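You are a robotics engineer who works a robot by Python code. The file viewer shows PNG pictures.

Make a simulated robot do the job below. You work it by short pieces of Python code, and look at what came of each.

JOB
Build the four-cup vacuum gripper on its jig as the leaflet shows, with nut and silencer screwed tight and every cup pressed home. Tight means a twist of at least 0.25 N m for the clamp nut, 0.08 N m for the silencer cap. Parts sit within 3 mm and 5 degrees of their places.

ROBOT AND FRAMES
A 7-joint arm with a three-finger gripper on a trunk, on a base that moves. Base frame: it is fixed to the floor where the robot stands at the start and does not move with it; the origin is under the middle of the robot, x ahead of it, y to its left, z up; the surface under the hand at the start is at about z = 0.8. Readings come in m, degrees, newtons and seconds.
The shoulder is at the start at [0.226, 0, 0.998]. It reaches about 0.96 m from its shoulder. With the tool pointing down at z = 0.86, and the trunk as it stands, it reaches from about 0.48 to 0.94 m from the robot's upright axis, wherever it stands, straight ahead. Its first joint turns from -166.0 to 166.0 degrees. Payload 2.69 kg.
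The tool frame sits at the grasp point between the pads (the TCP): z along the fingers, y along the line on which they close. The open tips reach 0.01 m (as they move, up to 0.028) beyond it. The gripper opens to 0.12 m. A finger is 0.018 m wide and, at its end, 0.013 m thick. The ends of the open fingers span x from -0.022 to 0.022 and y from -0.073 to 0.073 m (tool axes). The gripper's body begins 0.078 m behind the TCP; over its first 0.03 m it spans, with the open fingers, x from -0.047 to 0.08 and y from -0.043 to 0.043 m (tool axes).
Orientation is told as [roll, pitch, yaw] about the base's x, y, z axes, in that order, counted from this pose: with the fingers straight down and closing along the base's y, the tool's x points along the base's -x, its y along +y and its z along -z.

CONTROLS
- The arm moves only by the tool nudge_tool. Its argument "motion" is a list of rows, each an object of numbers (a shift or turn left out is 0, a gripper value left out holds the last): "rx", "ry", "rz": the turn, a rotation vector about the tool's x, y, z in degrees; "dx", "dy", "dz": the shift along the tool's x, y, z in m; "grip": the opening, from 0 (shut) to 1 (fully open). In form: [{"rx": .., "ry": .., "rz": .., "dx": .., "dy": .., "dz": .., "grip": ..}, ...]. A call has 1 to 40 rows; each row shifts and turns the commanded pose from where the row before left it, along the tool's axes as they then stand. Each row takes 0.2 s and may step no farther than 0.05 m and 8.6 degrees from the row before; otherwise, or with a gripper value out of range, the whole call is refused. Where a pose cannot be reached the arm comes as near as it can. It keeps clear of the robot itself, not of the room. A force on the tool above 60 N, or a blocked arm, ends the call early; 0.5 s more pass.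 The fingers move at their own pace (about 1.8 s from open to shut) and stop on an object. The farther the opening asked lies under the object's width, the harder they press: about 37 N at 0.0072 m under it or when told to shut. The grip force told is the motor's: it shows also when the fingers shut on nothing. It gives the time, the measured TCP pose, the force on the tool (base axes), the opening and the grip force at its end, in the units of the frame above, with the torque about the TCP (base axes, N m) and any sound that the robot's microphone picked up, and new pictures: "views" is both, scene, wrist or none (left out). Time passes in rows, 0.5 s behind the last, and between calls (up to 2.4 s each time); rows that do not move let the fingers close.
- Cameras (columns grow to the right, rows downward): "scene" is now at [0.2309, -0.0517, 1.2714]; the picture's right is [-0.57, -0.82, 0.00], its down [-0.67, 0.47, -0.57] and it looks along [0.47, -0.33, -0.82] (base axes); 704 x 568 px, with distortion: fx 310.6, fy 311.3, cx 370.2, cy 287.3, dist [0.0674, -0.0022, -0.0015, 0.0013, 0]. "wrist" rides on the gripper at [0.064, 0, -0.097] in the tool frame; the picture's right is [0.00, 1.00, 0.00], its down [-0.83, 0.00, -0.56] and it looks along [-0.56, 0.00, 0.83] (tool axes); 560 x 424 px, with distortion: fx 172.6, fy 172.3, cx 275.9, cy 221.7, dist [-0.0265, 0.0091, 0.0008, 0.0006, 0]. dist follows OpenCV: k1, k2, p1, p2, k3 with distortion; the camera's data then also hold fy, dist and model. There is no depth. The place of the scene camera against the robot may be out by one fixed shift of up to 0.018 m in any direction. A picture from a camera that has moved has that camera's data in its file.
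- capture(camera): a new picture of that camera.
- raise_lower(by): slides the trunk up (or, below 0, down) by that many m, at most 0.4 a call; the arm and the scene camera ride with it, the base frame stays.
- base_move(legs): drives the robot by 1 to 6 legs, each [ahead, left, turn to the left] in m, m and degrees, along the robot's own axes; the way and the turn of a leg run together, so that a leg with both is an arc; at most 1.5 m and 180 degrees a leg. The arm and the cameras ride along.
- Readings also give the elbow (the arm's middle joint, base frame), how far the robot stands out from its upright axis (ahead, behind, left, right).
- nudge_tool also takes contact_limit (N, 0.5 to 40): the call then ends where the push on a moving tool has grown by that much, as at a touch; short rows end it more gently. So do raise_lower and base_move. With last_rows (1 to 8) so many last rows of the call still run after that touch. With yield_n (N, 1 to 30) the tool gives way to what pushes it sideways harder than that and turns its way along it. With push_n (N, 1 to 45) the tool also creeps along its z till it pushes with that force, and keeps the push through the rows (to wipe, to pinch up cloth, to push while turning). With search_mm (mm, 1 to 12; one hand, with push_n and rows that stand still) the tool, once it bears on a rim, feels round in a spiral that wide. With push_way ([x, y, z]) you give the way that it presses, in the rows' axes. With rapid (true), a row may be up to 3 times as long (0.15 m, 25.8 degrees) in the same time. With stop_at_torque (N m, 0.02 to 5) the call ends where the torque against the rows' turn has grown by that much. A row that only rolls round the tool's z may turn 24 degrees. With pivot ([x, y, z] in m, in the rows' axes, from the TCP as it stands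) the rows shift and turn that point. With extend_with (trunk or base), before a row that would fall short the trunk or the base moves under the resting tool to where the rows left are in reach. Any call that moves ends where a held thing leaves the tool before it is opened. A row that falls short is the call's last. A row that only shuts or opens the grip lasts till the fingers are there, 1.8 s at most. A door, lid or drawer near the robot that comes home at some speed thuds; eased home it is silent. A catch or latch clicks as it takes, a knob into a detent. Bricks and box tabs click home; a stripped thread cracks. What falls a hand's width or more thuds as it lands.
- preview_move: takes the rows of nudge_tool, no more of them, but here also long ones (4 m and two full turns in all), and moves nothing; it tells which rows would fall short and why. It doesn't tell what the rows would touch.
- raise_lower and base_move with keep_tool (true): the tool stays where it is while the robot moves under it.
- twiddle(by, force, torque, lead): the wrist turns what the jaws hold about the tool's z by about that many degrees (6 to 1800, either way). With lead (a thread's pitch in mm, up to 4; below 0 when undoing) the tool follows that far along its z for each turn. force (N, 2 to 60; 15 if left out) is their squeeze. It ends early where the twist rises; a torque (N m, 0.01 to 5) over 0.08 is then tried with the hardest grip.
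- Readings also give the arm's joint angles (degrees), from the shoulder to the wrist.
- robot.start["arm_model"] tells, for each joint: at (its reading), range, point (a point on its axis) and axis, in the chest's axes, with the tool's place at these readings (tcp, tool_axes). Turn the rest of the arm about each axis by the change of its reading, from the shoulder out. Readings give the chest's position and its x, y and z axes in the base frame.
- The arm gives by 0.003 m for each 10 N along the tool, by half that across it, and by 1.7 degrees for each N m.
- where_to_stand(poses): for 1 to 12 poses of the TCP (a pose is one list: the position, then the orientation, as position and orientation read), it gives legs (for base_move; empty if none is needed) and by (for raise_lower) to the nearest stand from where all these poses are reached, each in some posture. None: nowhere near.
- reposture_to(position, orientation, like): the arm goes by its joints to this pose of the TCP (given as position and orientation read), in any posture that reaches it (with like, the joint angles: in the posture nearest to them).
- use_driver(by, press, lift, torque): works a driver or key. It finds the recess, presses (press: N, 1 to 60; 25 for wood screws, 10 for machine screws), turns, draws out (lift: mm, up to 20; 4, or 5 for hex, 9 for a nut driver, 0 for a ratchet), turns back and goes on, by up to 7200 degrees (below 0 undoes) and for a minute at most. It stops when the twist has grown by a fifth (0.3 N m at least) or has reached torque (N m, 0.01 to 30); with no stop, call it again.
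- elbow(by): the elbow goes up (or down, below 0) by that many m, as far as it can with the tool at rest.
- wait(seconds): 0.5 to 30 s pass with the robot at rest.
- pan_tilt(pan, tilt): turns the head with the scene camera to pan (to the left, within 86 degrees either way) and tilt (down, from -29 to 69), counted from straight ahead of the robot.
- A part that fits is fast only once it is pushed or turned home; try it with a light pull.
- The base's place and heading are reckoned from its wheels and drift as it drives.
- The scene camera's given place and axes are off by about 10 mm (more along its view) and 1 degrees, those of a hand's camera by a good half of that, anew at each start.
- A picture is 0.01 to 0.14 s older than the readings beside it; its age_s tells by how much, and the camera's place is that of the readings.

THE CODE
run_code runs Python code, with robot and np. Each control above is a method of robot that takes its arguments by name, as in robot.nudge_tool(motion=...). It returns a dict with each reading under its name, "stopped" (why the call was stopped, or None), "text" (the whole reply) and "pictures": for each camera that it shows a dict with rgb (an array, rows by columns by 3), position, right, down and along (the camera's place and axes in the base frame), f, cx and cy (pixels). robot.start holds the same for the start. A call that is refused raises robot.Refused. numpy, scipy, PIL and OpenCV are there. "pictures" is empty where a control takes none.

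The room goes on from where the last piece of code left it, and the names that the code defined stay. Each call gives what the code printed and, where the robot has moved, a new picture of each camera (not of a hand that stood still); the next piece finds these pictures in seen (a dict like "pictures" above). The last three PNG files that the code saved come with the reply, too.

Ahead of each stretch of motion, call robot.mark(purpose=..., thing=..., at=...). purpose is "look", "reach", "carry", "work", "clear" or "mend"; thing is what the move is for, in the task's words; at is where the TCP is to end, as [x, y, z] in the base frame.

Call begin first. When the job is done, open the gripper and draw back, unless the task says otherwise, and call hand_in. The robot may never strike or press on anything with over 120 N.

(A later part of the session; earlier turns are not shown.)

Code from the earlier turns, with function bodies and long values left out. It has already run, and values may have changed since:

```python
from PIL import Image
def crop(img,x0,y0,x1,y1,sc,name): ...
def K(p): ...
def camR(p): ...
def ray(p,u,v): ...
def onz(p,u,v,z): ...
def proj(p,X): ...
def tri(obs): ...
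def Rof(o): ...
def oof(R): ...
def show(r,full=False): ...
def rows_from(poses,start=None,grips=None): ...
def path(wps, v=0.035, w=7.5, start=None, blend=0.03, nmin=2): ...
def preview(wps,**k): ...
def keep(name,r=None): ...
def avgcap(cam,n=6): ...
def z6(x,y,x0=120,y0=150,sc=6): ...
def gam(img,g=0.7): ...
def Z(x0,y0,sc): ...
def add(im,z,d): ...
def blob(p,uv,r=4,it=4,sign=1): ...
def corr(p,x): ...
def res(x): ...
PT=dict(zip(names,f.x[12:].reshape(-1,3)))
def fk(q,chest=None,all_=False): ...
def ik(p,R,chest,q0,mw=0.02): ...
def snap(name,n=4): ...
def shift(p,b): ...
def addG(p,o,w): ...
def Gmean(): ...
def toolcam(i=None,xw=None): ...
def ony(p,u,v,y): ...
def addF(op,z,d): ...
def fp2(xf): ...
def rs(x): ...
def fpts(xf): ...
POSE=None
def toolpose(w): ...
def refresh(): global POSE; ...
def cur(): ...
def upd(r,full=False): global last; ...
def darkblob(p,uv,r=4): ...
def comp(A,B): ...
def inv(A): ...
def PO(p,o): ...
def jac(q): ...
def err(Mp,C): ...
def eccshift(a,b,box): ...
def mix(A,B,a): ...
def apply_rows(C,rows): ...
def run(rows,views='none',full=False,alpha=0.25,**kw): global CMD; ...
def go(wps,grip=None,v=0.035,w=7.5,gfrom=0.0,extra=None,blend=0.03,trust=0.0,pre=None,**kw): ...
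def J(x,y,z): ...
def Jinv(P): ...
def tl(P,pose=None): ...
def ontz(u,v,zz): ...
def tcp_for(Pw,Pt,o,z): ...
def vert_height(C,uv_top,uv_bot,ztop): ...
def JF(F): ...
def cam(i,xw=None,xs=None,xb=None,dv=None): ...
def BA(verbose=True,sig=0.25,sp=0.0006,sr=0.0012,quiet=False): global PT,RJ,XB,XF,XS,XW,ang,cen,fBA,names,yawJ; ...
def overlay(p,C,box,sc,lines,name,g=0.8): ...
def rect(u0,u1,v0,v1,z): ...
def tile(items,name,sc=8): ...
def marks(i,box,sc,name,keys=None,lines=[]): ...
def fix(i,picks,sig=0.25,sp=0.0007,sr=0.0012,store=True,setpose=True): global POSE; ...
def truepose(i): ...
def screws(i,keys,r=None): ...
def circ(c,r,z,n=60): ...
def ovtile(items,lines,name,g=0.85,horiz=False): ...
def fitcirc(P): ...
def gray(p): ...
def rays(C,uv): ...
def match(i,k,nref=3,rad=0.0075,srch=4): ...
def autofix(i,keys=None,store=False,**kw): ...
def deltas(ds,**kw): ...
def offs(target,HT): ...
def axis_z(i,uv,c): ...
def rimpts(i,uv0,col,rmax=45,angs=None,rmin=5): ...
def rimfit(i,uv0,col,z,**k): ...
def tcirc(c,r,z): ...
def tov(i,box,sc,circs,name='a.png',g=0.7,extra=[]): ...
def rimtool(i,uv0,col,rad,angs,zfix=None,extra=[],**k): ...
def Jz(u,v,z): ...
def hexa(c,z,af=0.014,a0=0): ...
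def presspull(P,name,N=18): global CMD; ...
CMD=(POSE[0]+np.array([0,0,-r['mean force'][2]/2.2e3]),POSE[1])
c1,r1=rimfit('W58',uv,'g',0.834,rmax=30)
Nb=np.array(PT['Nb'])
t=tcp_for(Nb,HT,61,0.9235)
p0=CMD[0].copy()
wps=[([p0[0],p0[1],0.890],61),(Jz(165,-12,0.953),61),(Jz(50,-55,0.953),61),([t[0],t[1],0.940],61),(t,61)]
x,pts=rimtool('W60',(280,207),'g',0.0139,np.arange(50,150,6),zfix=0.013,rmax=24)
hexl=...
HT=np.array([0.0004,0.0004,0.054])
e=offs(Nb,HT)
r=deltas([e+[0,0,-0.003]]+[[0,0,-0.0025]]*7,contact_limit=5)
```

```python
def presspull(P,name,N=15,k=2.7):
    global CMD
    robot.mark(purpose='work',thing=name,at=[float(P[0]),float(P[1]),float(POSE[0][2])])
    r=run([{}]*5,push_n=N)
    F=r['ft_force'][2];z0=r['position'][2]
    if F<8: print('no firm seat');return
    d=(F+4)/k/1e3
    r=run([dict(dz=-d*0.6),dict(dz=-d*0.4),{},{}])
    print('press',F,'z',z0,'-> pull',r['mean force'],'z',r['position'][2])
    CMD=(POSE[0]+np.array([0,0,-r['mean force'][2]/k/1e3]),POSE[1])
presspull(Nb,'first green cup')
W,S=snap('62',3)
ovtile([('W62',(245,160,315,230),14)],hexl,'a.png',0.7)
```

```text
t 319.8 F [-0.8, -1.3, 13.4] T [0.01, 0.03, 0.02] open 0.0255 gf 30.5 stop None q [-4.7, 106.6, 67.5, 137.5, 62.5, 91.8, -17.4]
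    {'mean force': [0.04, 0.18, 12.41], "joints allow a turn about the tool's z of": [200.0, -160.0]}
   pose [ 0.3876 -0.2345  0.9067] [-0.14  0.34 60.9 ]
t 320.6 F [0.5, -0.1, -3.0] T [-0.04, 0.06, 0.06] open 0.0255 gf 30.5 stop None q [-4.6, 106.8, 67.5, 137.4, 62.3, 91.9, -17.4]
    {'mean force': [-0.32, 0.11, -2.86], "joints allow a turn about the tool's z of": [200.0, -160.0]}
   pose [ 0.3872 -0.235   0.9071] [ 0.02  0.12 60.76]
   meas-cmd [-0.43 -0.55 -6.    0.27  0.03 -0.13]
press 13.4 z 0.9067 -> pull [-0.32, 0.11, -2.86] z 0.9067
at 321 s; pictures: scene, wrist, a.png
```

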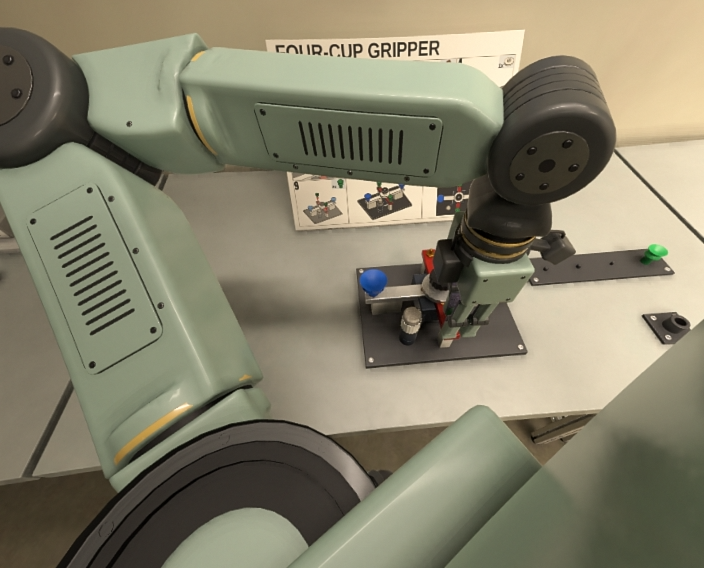

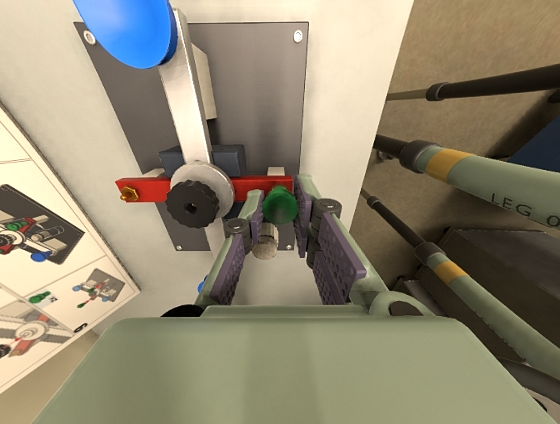

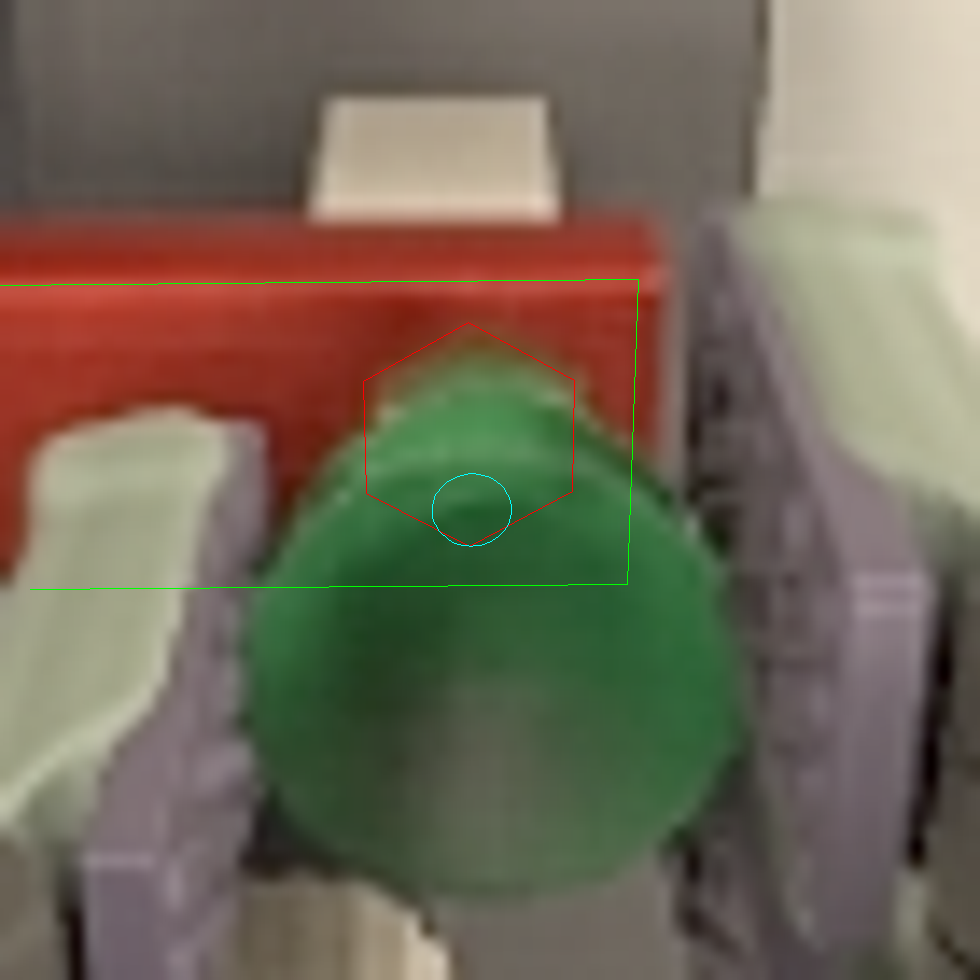

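```python
p0=CMD[0].copy();g2=Jz(400,59.3,0.834)
wpsg=[([p0[0],p0[1],0.946],61),(Jz(160,-19,0.946),61),([g2[0],g2[1],0.897],61),([g2[0],g2[1],0.873],61)]
preview(wpsg+[([g2[0],g2[1],0.845],61)],v=0.04,blend=0.02,start=CMD)
robot.mark(purpose='clear',thing='first green cup',at=[float(p0[0]),float(p0[1]),0.925])
r=run([dict(grip=0.34)])
robot.mark(purpose='reach',thing='second green cup',at=[float(g2[0]),float(g2[1]),0.847])
r=go(wpsg,v=0.04,blend=0.02,extra=[{}])
W,S=snap('63',3)
uv=proj(cam('W63'),g2[None])[0];print(uv)
c1,r1=rimfit('W63',uv,'g',0.834,rmax=30,angs=np.arange(-30,215,8));print(tl(c1))
ovtile([('W63',(230,140,330,240),9)],[(circ(c1,r1,0.834),'red')],'a.png',0.8)
```

```text
every row is in reach
t 321.4 F [-0.4, 0.7, -0.1] T [0.0, -0.03, 0.0] open 0.0407 gf 0.0 stop None q [-4.6, 106.8, 67.4, 137.3, 62.2, 92.0, -17.4]
    {'mean force': [-0.24, -0.13, -0.77], "joints allow a turn about the tool's z of": [200.0, -160.0]}
   pose [ 0.388  -0.2349  0.9092] [ 0.05  0.02 60.81]
   meas-cmd [ 0.8   0.09  1.05  0.1  -0.03  0.05]
t 325.0 F [-0.9, -0.1, -0.3] T [0.01, -0.04, -0.03] open 0.0407 gf 0.0 stop None q [66.8, 101.4, 94.4, 42.1, 79.2, 95.9, 9.7]
    {"joints allow a turn about the tool's z of": [160.0, -180.0]}
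   pose [ 0.3093 -0.6464  0.8721] [-0.14 -0.29 61.31]
   meas-cmd [ 1.74  1.01 -0.91  0.19 -0.26  0.31]
[279.7417 192.2323]
centre [ 0.3075 -0.6461] [398.8  58.5 834. ] r 14.09 rms 0.11 31 31
[0.0008 0.0019 0.0381]
at 325 s; pictures: scene, wrist, a.png
```

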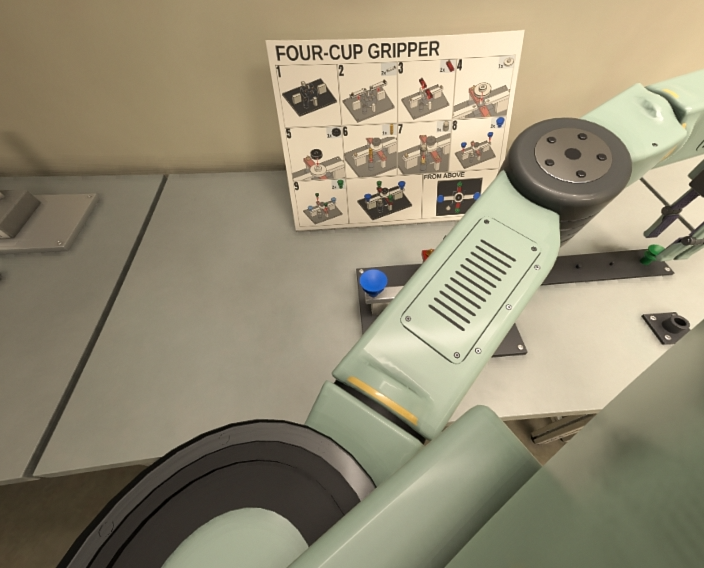

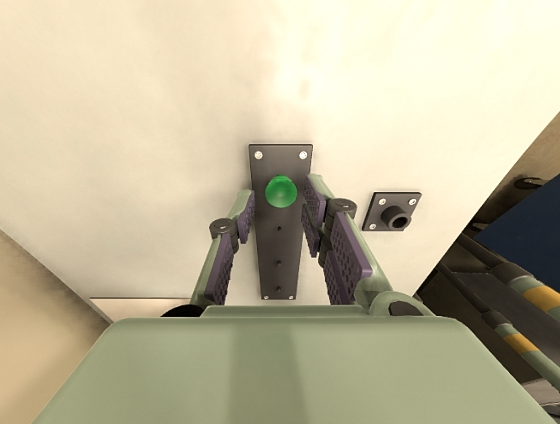

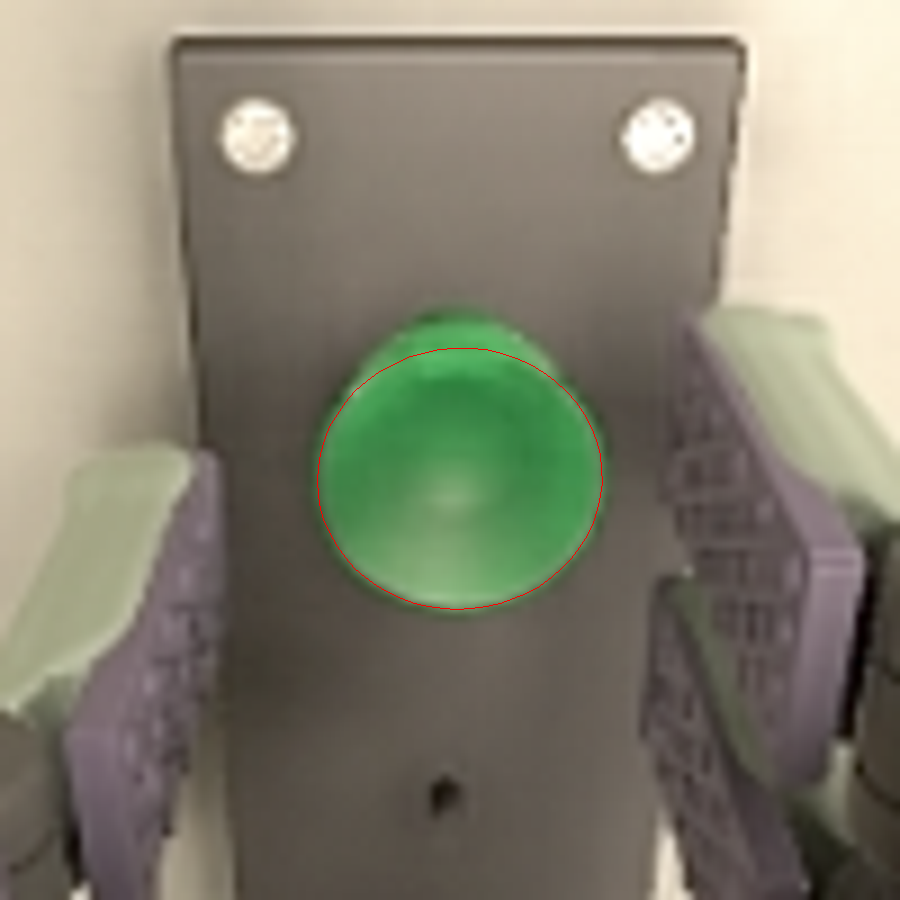

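```python
HT=np.array([0.0002,0.0005,0.012])
e=offs(c1,HT);print(e)
r=deltas([e+[0,0,-0.005],[0,0,-0.007],[0,0,-0.007],[0,0,-0.0065]],contact_limit=5)
if not r['stopped']:
    r=run([dict(grip=0.135),{}])
W,S=snap('64',3)
x,pts=rimtool('W64',(280,203),'g',0.0139,np.arange(50,150,6),zfix=POSE[0][2]-0.8345,rmax=26)
tov('W64',(250,170,310,230),16,[(x,0.0139,x[2],'red'),(x,0.012,x[2]+0.014,'yellow'),(x,0.007,x[2]+0.031,'white')])
```

```text
[-0.0014  0.0003  0.    ]
t 326.4 F [0.3, 0.1, -0.3] T [-0.01, 0.02, 0.01] open 0.0407 gf 0.0 stop None q [65.9, 99.6, 95.0, 44.4, 79.9, 93.7, 8.5]
    {"joints allow a turn about the tool's z of": [160.0, -180.0]}
   pose [ 0.3086 -0.6462  0.8464] [-0.15 -0.39 61.38]
   meas-cmd [ 1.9   0.78 -0.87  0.23 -0.25  0.3 ]
t 327.5 F [-0.4, 0.0, 0.1] T [-0.01, -0.02, 0.01] open 0.0259 gf 30.7 stop None q [65.8, 99.6, 95.0, 44.4, 79.9, 93.7, 8.5]
    {'mean force': [0.0, 0.06, -0.17], "joints allow a turn about the tool's z of": [160.0, -180.0]}
   pose [ 0.3086 -0.6462  0.8463] [-0.15 -0.4  61.38]
   meas-cmd [ 1.43  0.59 -0.75  0.17 -0.19  0.22]
rim in tool [ 0.31  0.78 11.81] rms 0.08 17
at 328 s; pictures: scene, wrist, a.png
```

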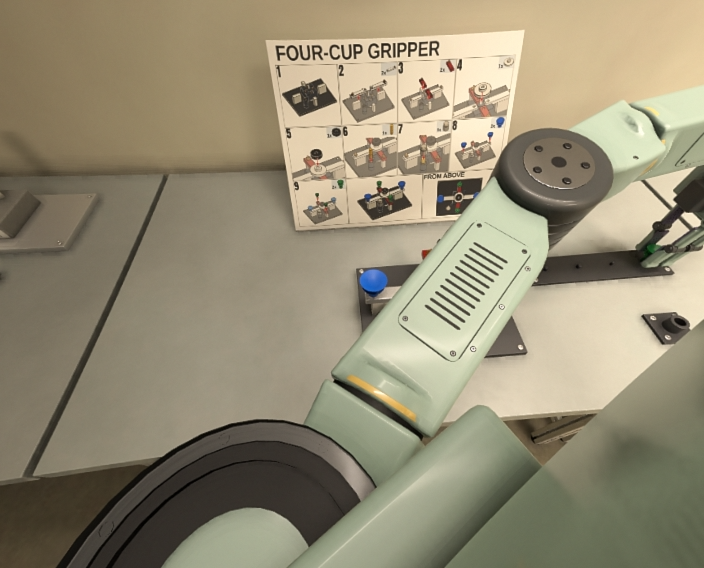

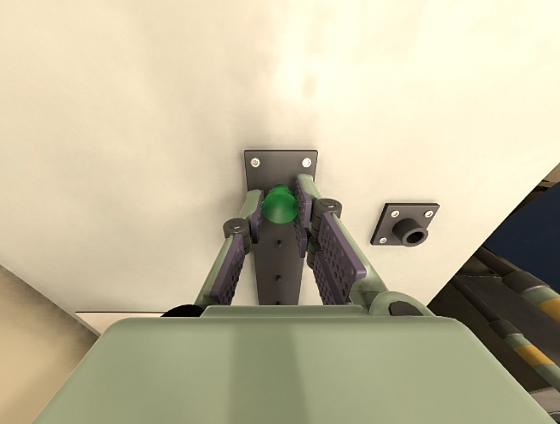

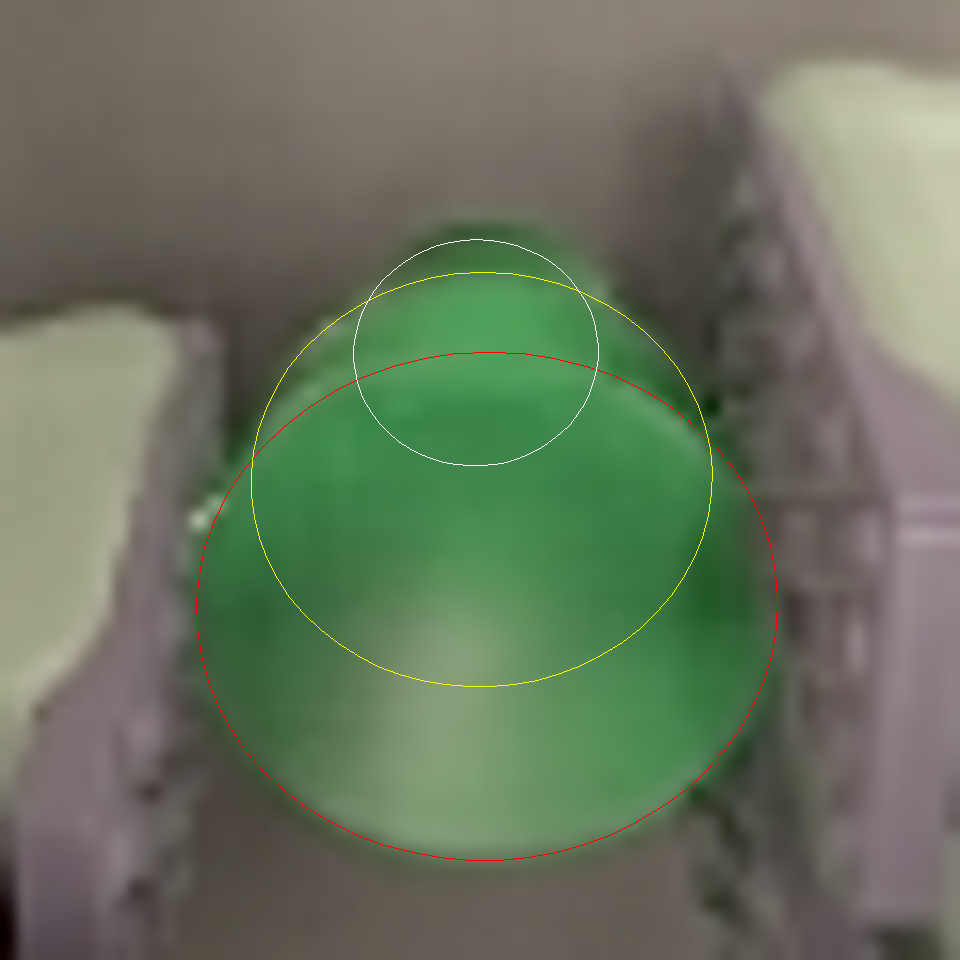

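```python
HT=np.array([0.0007,0.0012,0.043]);Fb=np.array(PT['Fb'])
t=tcp_for(Fb,HT,61,0.9225);p0=CMD[0].copy()
wps=[([p0[0],p0[1],0.890],61),(Jz(165,68,0.942),61),([t[0],t[1],0.940],61),(t,61)]
robot.mark(purpose='carry',thing='second green cup',at=[float(t[0]),float(t[1]),0.906])
r=go(wps,v=0.04,blend=0.02,pre=[dict(dz=-0.006),dict(dz=-0.010)],extra=[{}])
W,S=snap('65',3)
autofix('W65',keys=['sFL','sFR','sNL','sNR'])
print(tl(Fb))
hexl=[(hexa(Fb,0.860,a0=30),'red'),(circ(Fb,0.0025,0.8715),'cyan'),(np.array([Jz(11.3,40,0.860),Jz(11.4,81.6,0.860),Jz(-10.6,81.6,0.860),Jz(-10.7,40,0.860)]),'lime')]
tl_=[(np.array([POSE[0]+POSE[1]@p for p in circ(HT,0.007,0.043)]),'white'),(np.array([POSE[0]+POSE[1]@p for p in circ(x,0.0139,x[2])]),'yellow')]
ovtile([('W65',(245,160,315,230),14)],hexl+tl_,'a.png',0.8)
marks('W65',(170,20,430,260),4,'b.png',keys=['sFR','sNR','sNL','sFL','Fb'])
```

```text
t 331.1 F [-0.2, 0.5, -0.6] T [-0.02, -0.05, -0.01] open 0.0259 gf 30.8 stop None q [-5.4, 106.5, 75.0, 116.2, 68.4, 95.4, 5.3]
    {"joints allow a turn about the tool's z of": [170.0, -180.0]}
   pose [ 0.5144 -0.3006  0.92  ] [-0.01  0.27 60.79]
   meas-cmd [ 1.91  2.68 -2.52 -0.24  0.12 -0.21]
fix W65 [ 0.33 -1.2   0.76] [-0.   -0.03 -0.07] res {'sFL': [-0.0, 0.1], 'sFR': [0.0, -0.2], 'sNL': [-0.0, 0.3], 'sNR': [-0.1, 0.0]}
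[0.0029 0.0026 0.0493]
at 331 s; pictures: scene, wrist, a.png, b.png
```

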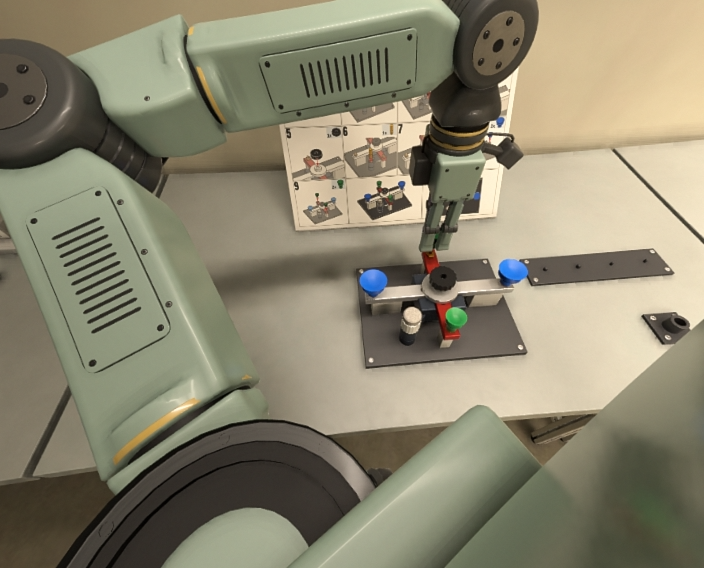

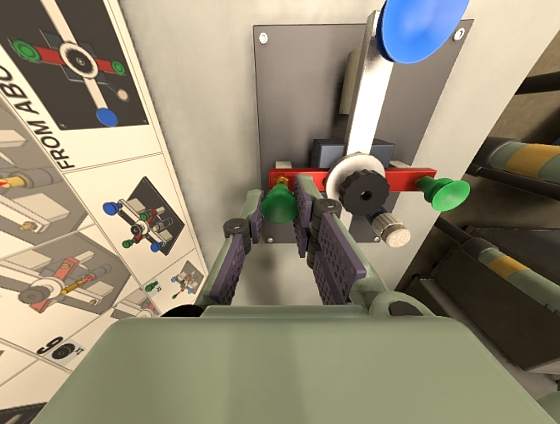

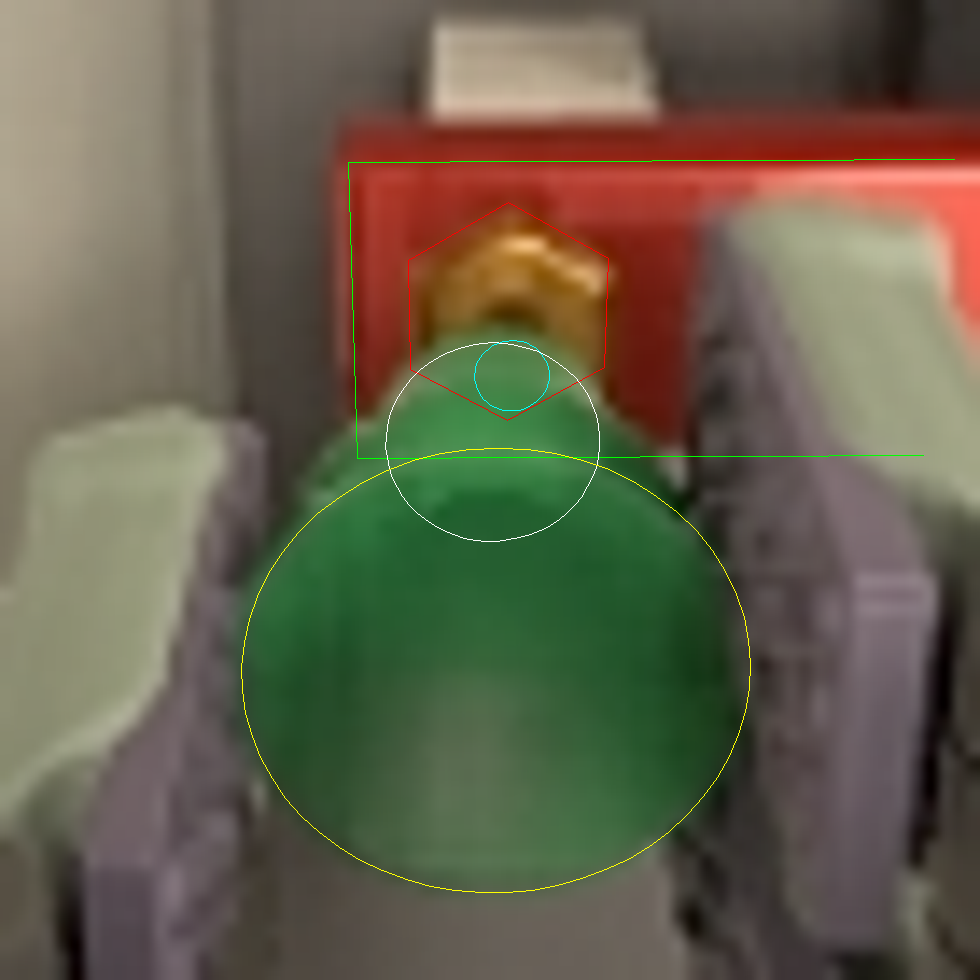

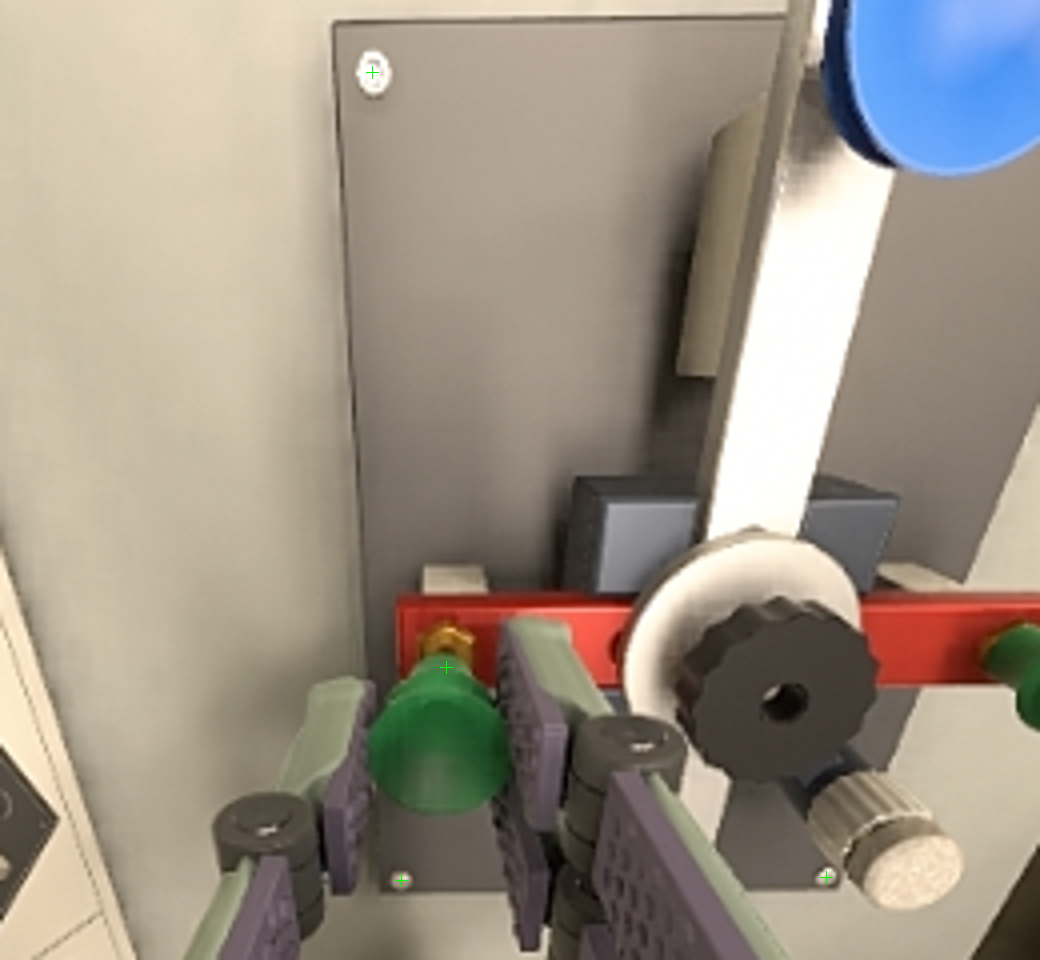

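```python
HT=np.array([0.0011,0.0012,0.049])
e=offs(Fb,HT);print(e)
r=deltas([e+[0,0,-0.001],[0,0,-0.0015]]+[[0,0,-0.0025]]*6,contact_limit=5)
W,S=snap('66',3)
autofix('W66',keys=['sFL','sFR','sNL','sNR']);print(tl(Fb))
ovtile([('W66',(245,160,315,230),14)],hexl,'a.png',0.7)
```

```text
[-0.0021 -0.0009  0.    ]
t 332.8 F [-0.9, -1.2, 0.3] T [-0.03, -0.02, -0.04] open 0.0259 gf 30.1 stop stopped in row 6: the force on the tool changed by as much as was asked; the commanded pose now lies on the row's line, as far along as the tool got q [-5.0, 106.3, 75.7, 116.5, 69.0, 94.8, 4.7]
    {"joints allow a turn about the tool's z of": [170.0, -180.0], 'stopped in row 6': "the force on the tool changed by as much as was asked; the commanded pose now lies on the row's line, as far along as the tool got"}
   pose [ 0.5113 -0.3038  0.9159] [-0.06  0.28 60.78]
fix W66 [ 0.45 -0.56 -1.31] [-0.   -0.13 -0.04] res {'sFL': [-0.0, 0.1], 'sFR': [0.1, -0.3], 'sNL': [0.2, 0.1], 'sNR': [-0.3, 0.1]}
[-0.0006  0.0014  0.0432]
at 333 s; pictures: scene, wrist, a.png
```

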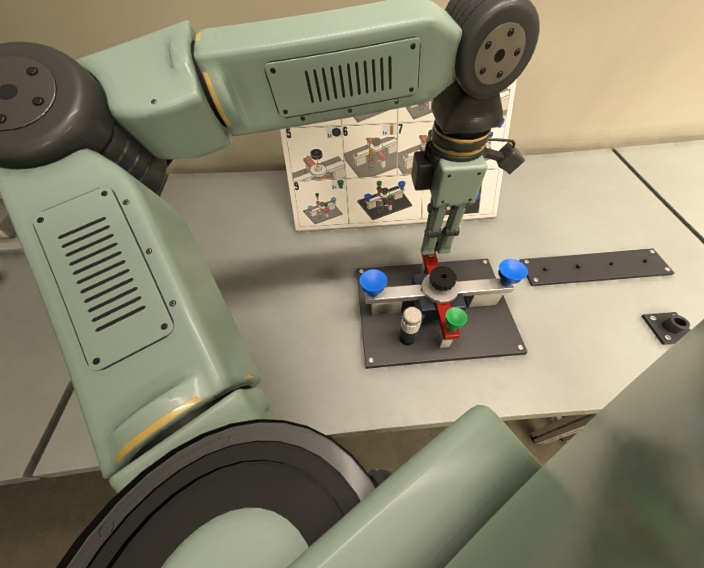

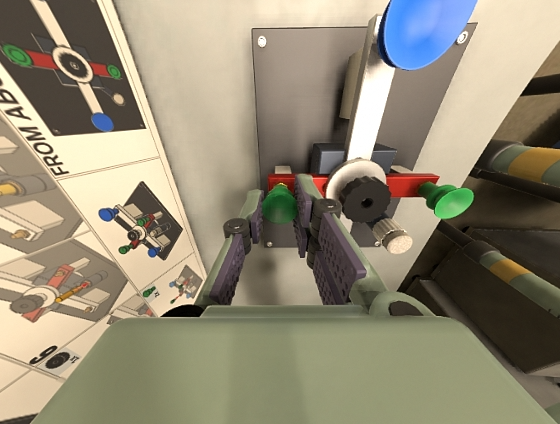

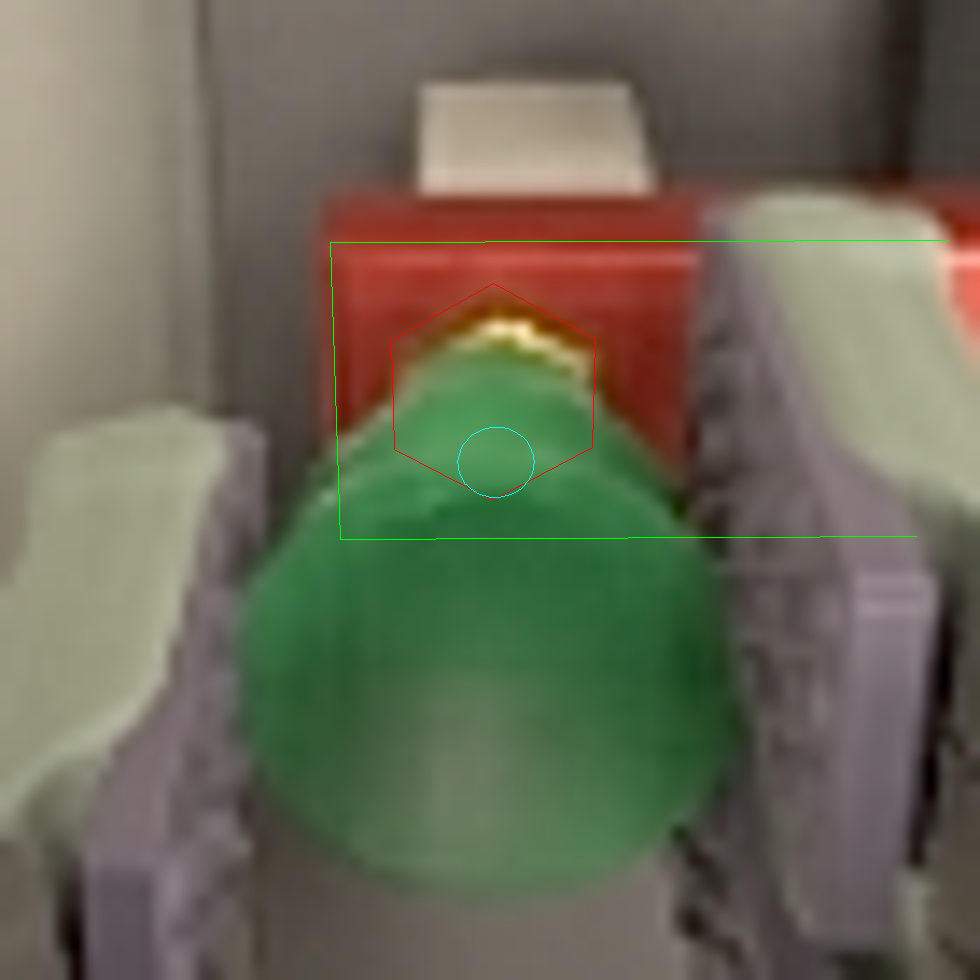

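```python
r=robot.wait(seconds=1.0);print(r['text'][:260])
print('F tool',POSE[1].T@np.array(r['ft_force']),'T tool',POSE[1].T@np.array(r['ft_torque']))
W,S=snap('67',6)
ims=[]
for i in ('W64','W65','W67'):
    tov(i,(255,170,305,230),8,[((0.0003,0.0008),0.0139,0.0118,'yellow'),((0.0007,0.0012),0.007,0.043,'white')],name='_u.png',g=0.65);ims.append(Image.open('_u.png').copy())
import os;os.remove('_u.png')
o=Image.new('RGB',(1200,480))
for k,im in enumerate(ims):o.paste(im,(400*k,0))
o.save('a.png')
autofix('W67',keys=['sFL','sFR','sNL','sNR']);print(tl(Fb))
crop(gam(S['rgb'],0.7),405,225,465,285,16,'c.png')
```

```text
clock: 333.8
position: [0.512, -0.3039, 0.9151]
orientation: [0.0, 0.2, 60.8]
ft_force: [0.2, -0.3, -0.8]
mean force: [-0.16, -0.01, -0.03]
ft_torque: [-0.02, 0.0, 0.01]
opening: 0.0259
grip_force: 30.2
joint angles: [-5.0, 106.3, 75.7, 116.5, 69.0, 94.8, 4.7]
F tool [ 0.1609 -0.3186  0.8016] T tool [ 0.0098  0.0174 -0.01  ]
fix W67 [ 0.49 -0.54 -1.43] [-0.   -0.09 -0.03] res {'sFL': [-0.1, 0.0], 'sFR': [0.1, -0.2], 'sNL': [0.1, 0.1], 'sNR': [-0.2, 0.0]}
[-0.0006  0.0014  0.043 ]
at 334 s; pictures: scene, wrist, a.png, c.png
```

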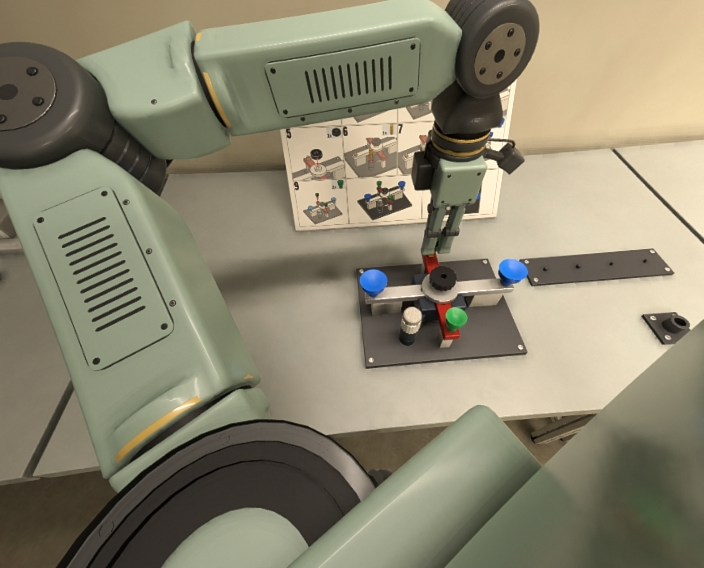

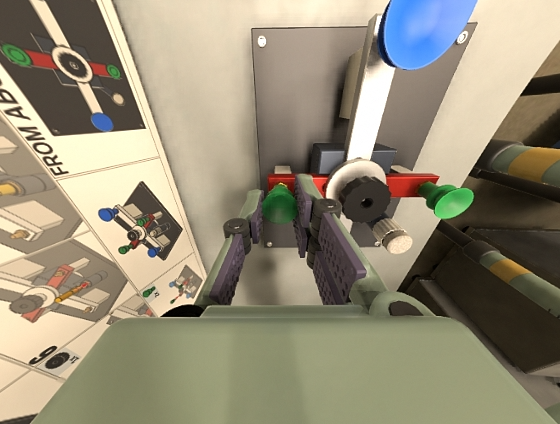

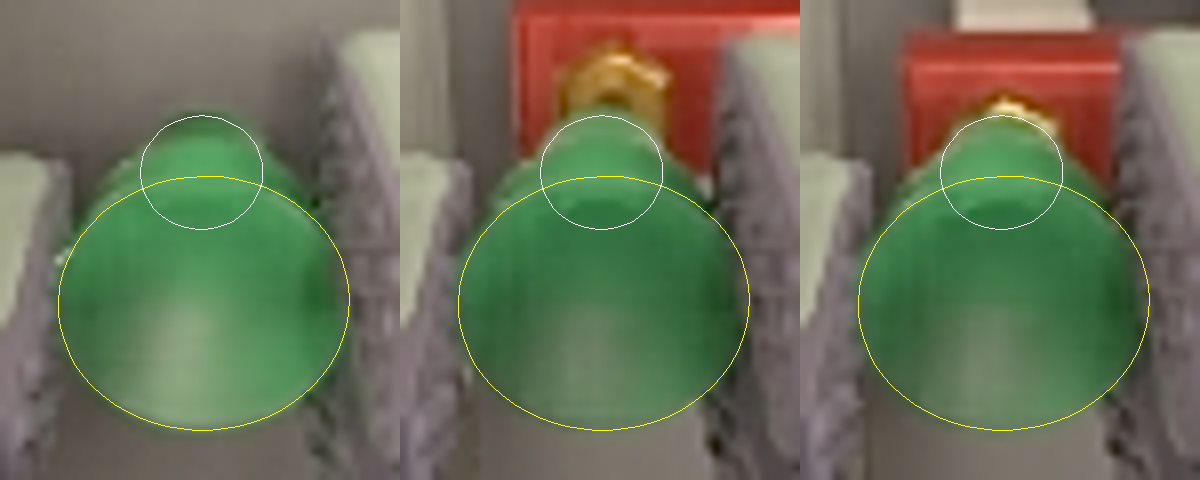

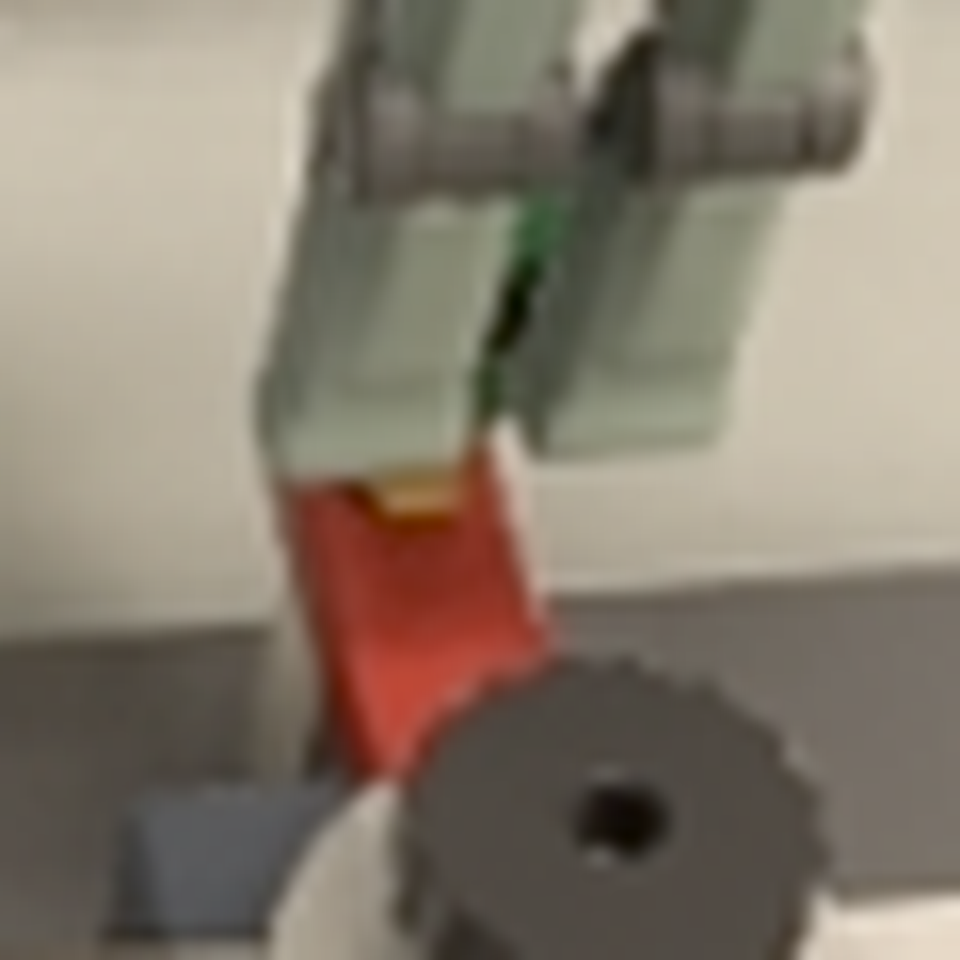

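```python
CMD=POSE
r=run([dict(dx=-0.0011,dy=0.0002,dz=-0.0003),{}]+[dict(dz=0.002)]*6,contact_limit=5)
W,S=snap('68',3)
autofix('W68',keys=['sFL','sFR','sNL','sNR']);print(tl(Fb))
ovtile([('W68',(245,160,315,230),14)],hexl,'a.png',0.7)
```

```text
t 336.2 F [-1.5, 0.7, 1.2] T [-0.07, -0.1, -0.04] open 0.0259 gf 29.8 stop stopped in row 8: the force on the tool changed by as much as was asked; the commanded pose now lies on the row's line, as far along as the tool got q [-5.3, 105.8, 76.5, 117.6, 70.1, 93.9, 4.3]
    {"joints allow a turn about the tool's z of": [170.0, -180.0], 'heard': 'snap', 'stopped in row 8': "the force on the tool changed by as much as was asked; the commanded pose now lies on the row's line, as far along as the tool got"}
   pose [ 0.5108 -0.3025  0.9061] [-0.4   0.26 60.74]
fix W68 [ 0.99 -0.22 -0.37] [-0.02 -0.03 -0.01] res {'sFL': [-0.1, 0.1], 'sFR': [0.0, 0.0], 'sNL': [-0.1, -0.1]}
[0.0008 0.0006 0.0342]
at 336 s; pictures: scene, wrist, a.png
```

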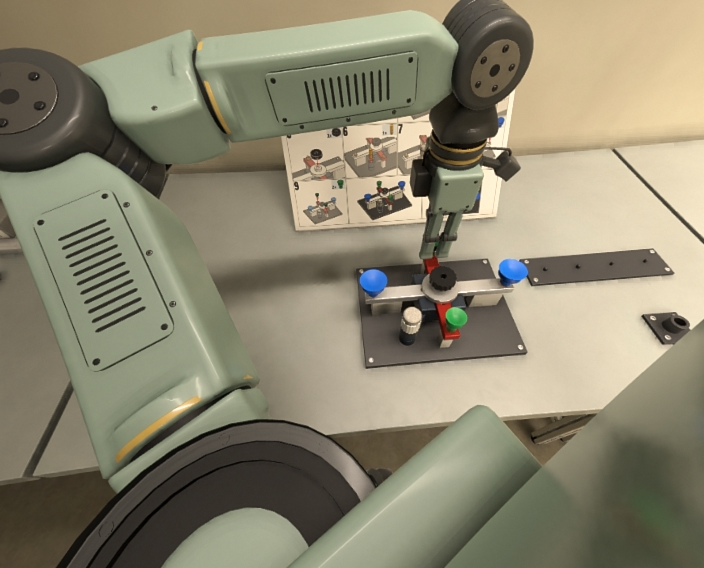

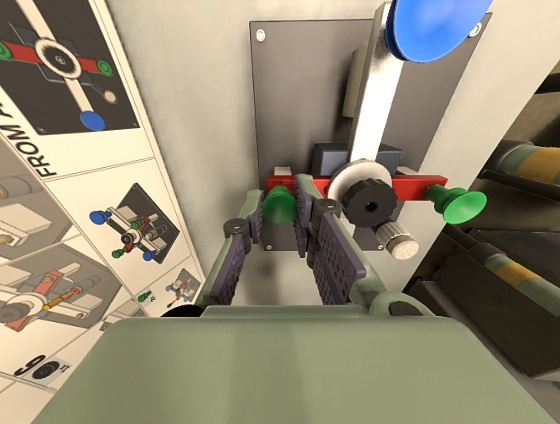

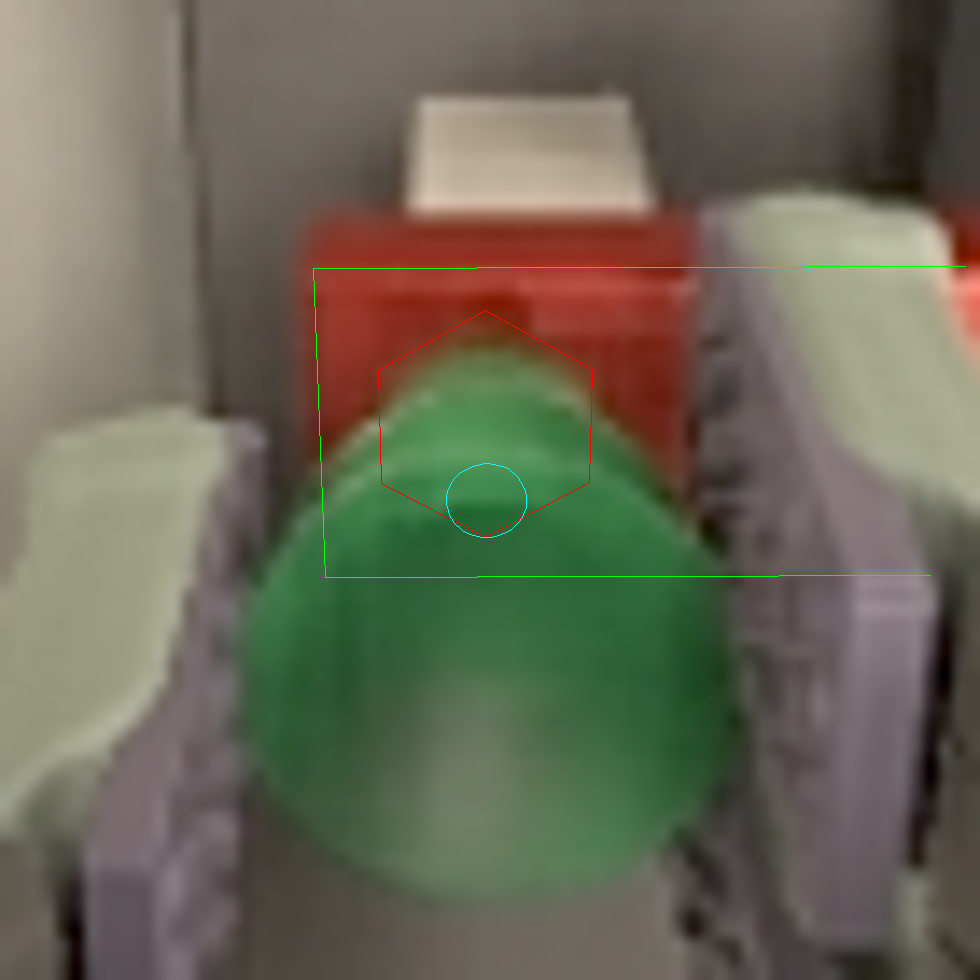

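```python
presspull(Fb,'second green cup',N=15,k=2.55)
W,S=snap('69',3)
autofix('W69',keys=['sFL','sFR','sNL','sNR'])
ovtile([('W69',(245,160,315,230),14)],hexl,'a.png',0.7)
```

```text
t 337.6 F [-1.4, 3.2, 14.9] T [-0.01, 0.03, -0.01] open 0.0256 gf 36.3 stop None q [-5.3, 105.6, 76.7, 117.4, 70.0, 93.8, 4.5]
    {'mean force': [-2.26, 2.22, 13.24], "joints allow a turn about the tool's z of": [170.0, -180.0]}
   pose [ 0.5121 -0.3031  0.9051] [-0.05  0.41 60.8 ]
t 338.4 F [-3.7, -0.8, -3.4] T [-0.09, -0.04, 0.04] open 0.0256 gf 36.4 stop None q [-5.4, 105.7, 76.5, 117.5, 69.9, 93.8, 4.4]
    {'mean force': [-3.92, -0.43, -2.73], "joints allow a turn about the tool's z of": [170.0, -180.0]}
   pose [ 0.5121 -0.303   0.9051] [-0.02  0.39 60.78]
   meas-cmd [-0.03 -0.01 -7.39  0.03  0.01 -0.02]
press 14.9 z 0.9056 -> pull [-3.92, -0.43, -2.73] z 0.9056
fix W69 [-0.38 -0.24 -0.17] [-0.02  0.01 -0.01] res {'sFL': [0.2, 0.0], 'sFR': [0.0, -0.1], 'sNL': [-0.2, -0.0]}
at 338 s; pictures: scene, wrist, a.png
```

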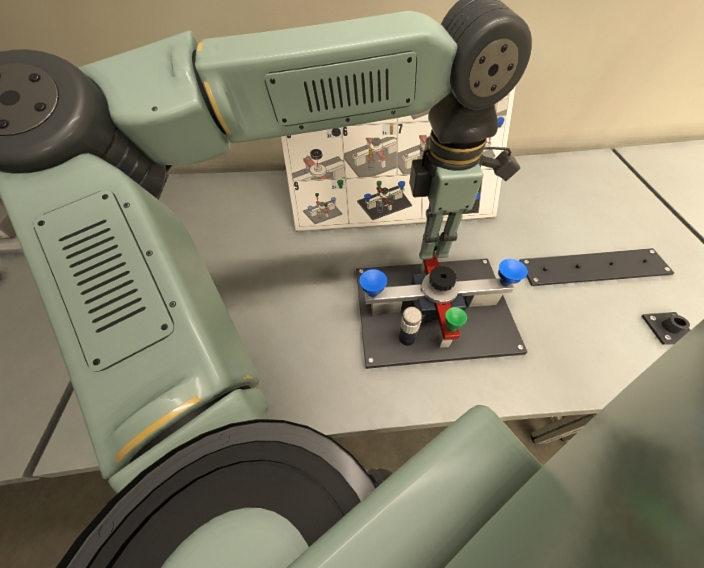

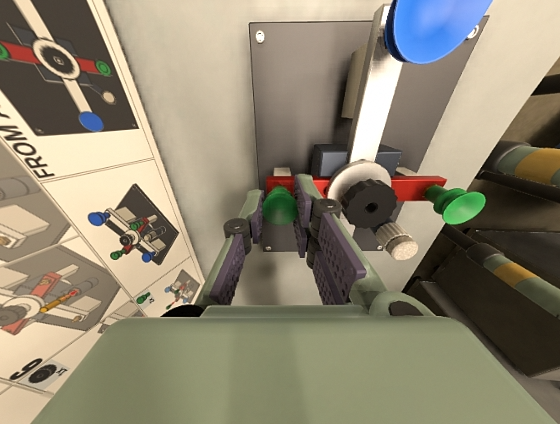

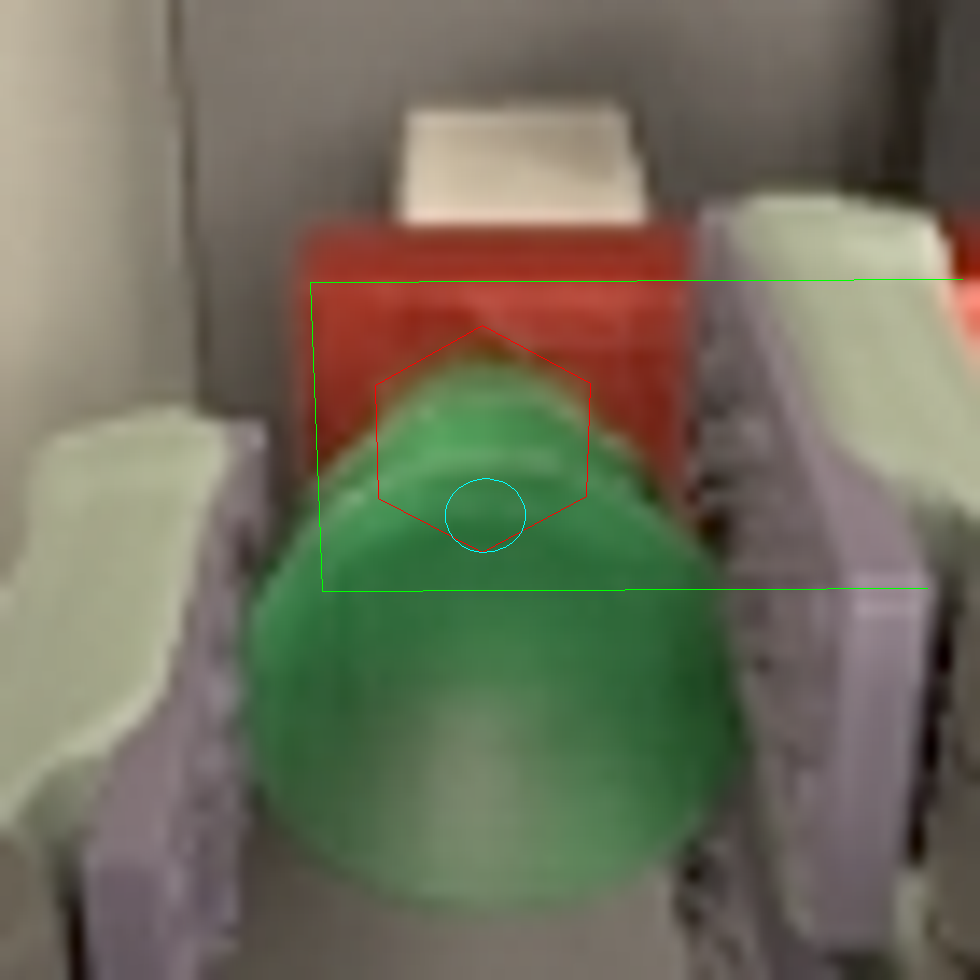

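```python
p0=CMD[0].copy();e=Jz(-25,50,1.03)
robot.mark(purpose='clear',thing='second green cup',at=[float(v) for v in e])
r=go([([p0[0],p0[1],0.96],61),(e,61)],v=0.035,blend=0.02,pre=[dict(grip=0.34)],grip=1.0,gfrom=0.5,extra=[{},{},{},{}])
W,S=snap('70',6)
autofix('W70',keys=['sFL','sFR','sNL','sNR'])
crop(gam(S['rgb'],0.8),345,225,545,375,6,'a.png')
crop(gam(W['rgb'],0.8),220,30,400,210,6,'b.png')
```

```text
t 341.6 F [-0.4, -0.7, -0.6] T [0.04, -0.02, 0.0] open 0.1198 gf 0.0 stop None q [-8.5, 114.2, 62.7, 110.9, 56.9, 104.7, 6.4]
    {'mean force': [-0.05, -0.16, -0.09], "joints allow a turn about the tool's z of": [170.0, -180.0]}
   pose [ 0.5042 -0.2721  1.03  ] [-0.2  -0.45 61.16]
   meas-cmd [-1.16 -0.99 -0.04  0.3  -0.39  0.15]
fix W70 [1.33 0.87 0.34] [ 0.05 -0.04 -0.  ] res {'sFL': [0.1, 0.0], 'sFR': [-0.1, -0.0], 'sNL': [0.1, 0.2], 'sNR': [-0.0, 0.1]}
at 342 s; pictures: scene, wrist, a.png, b.png
```

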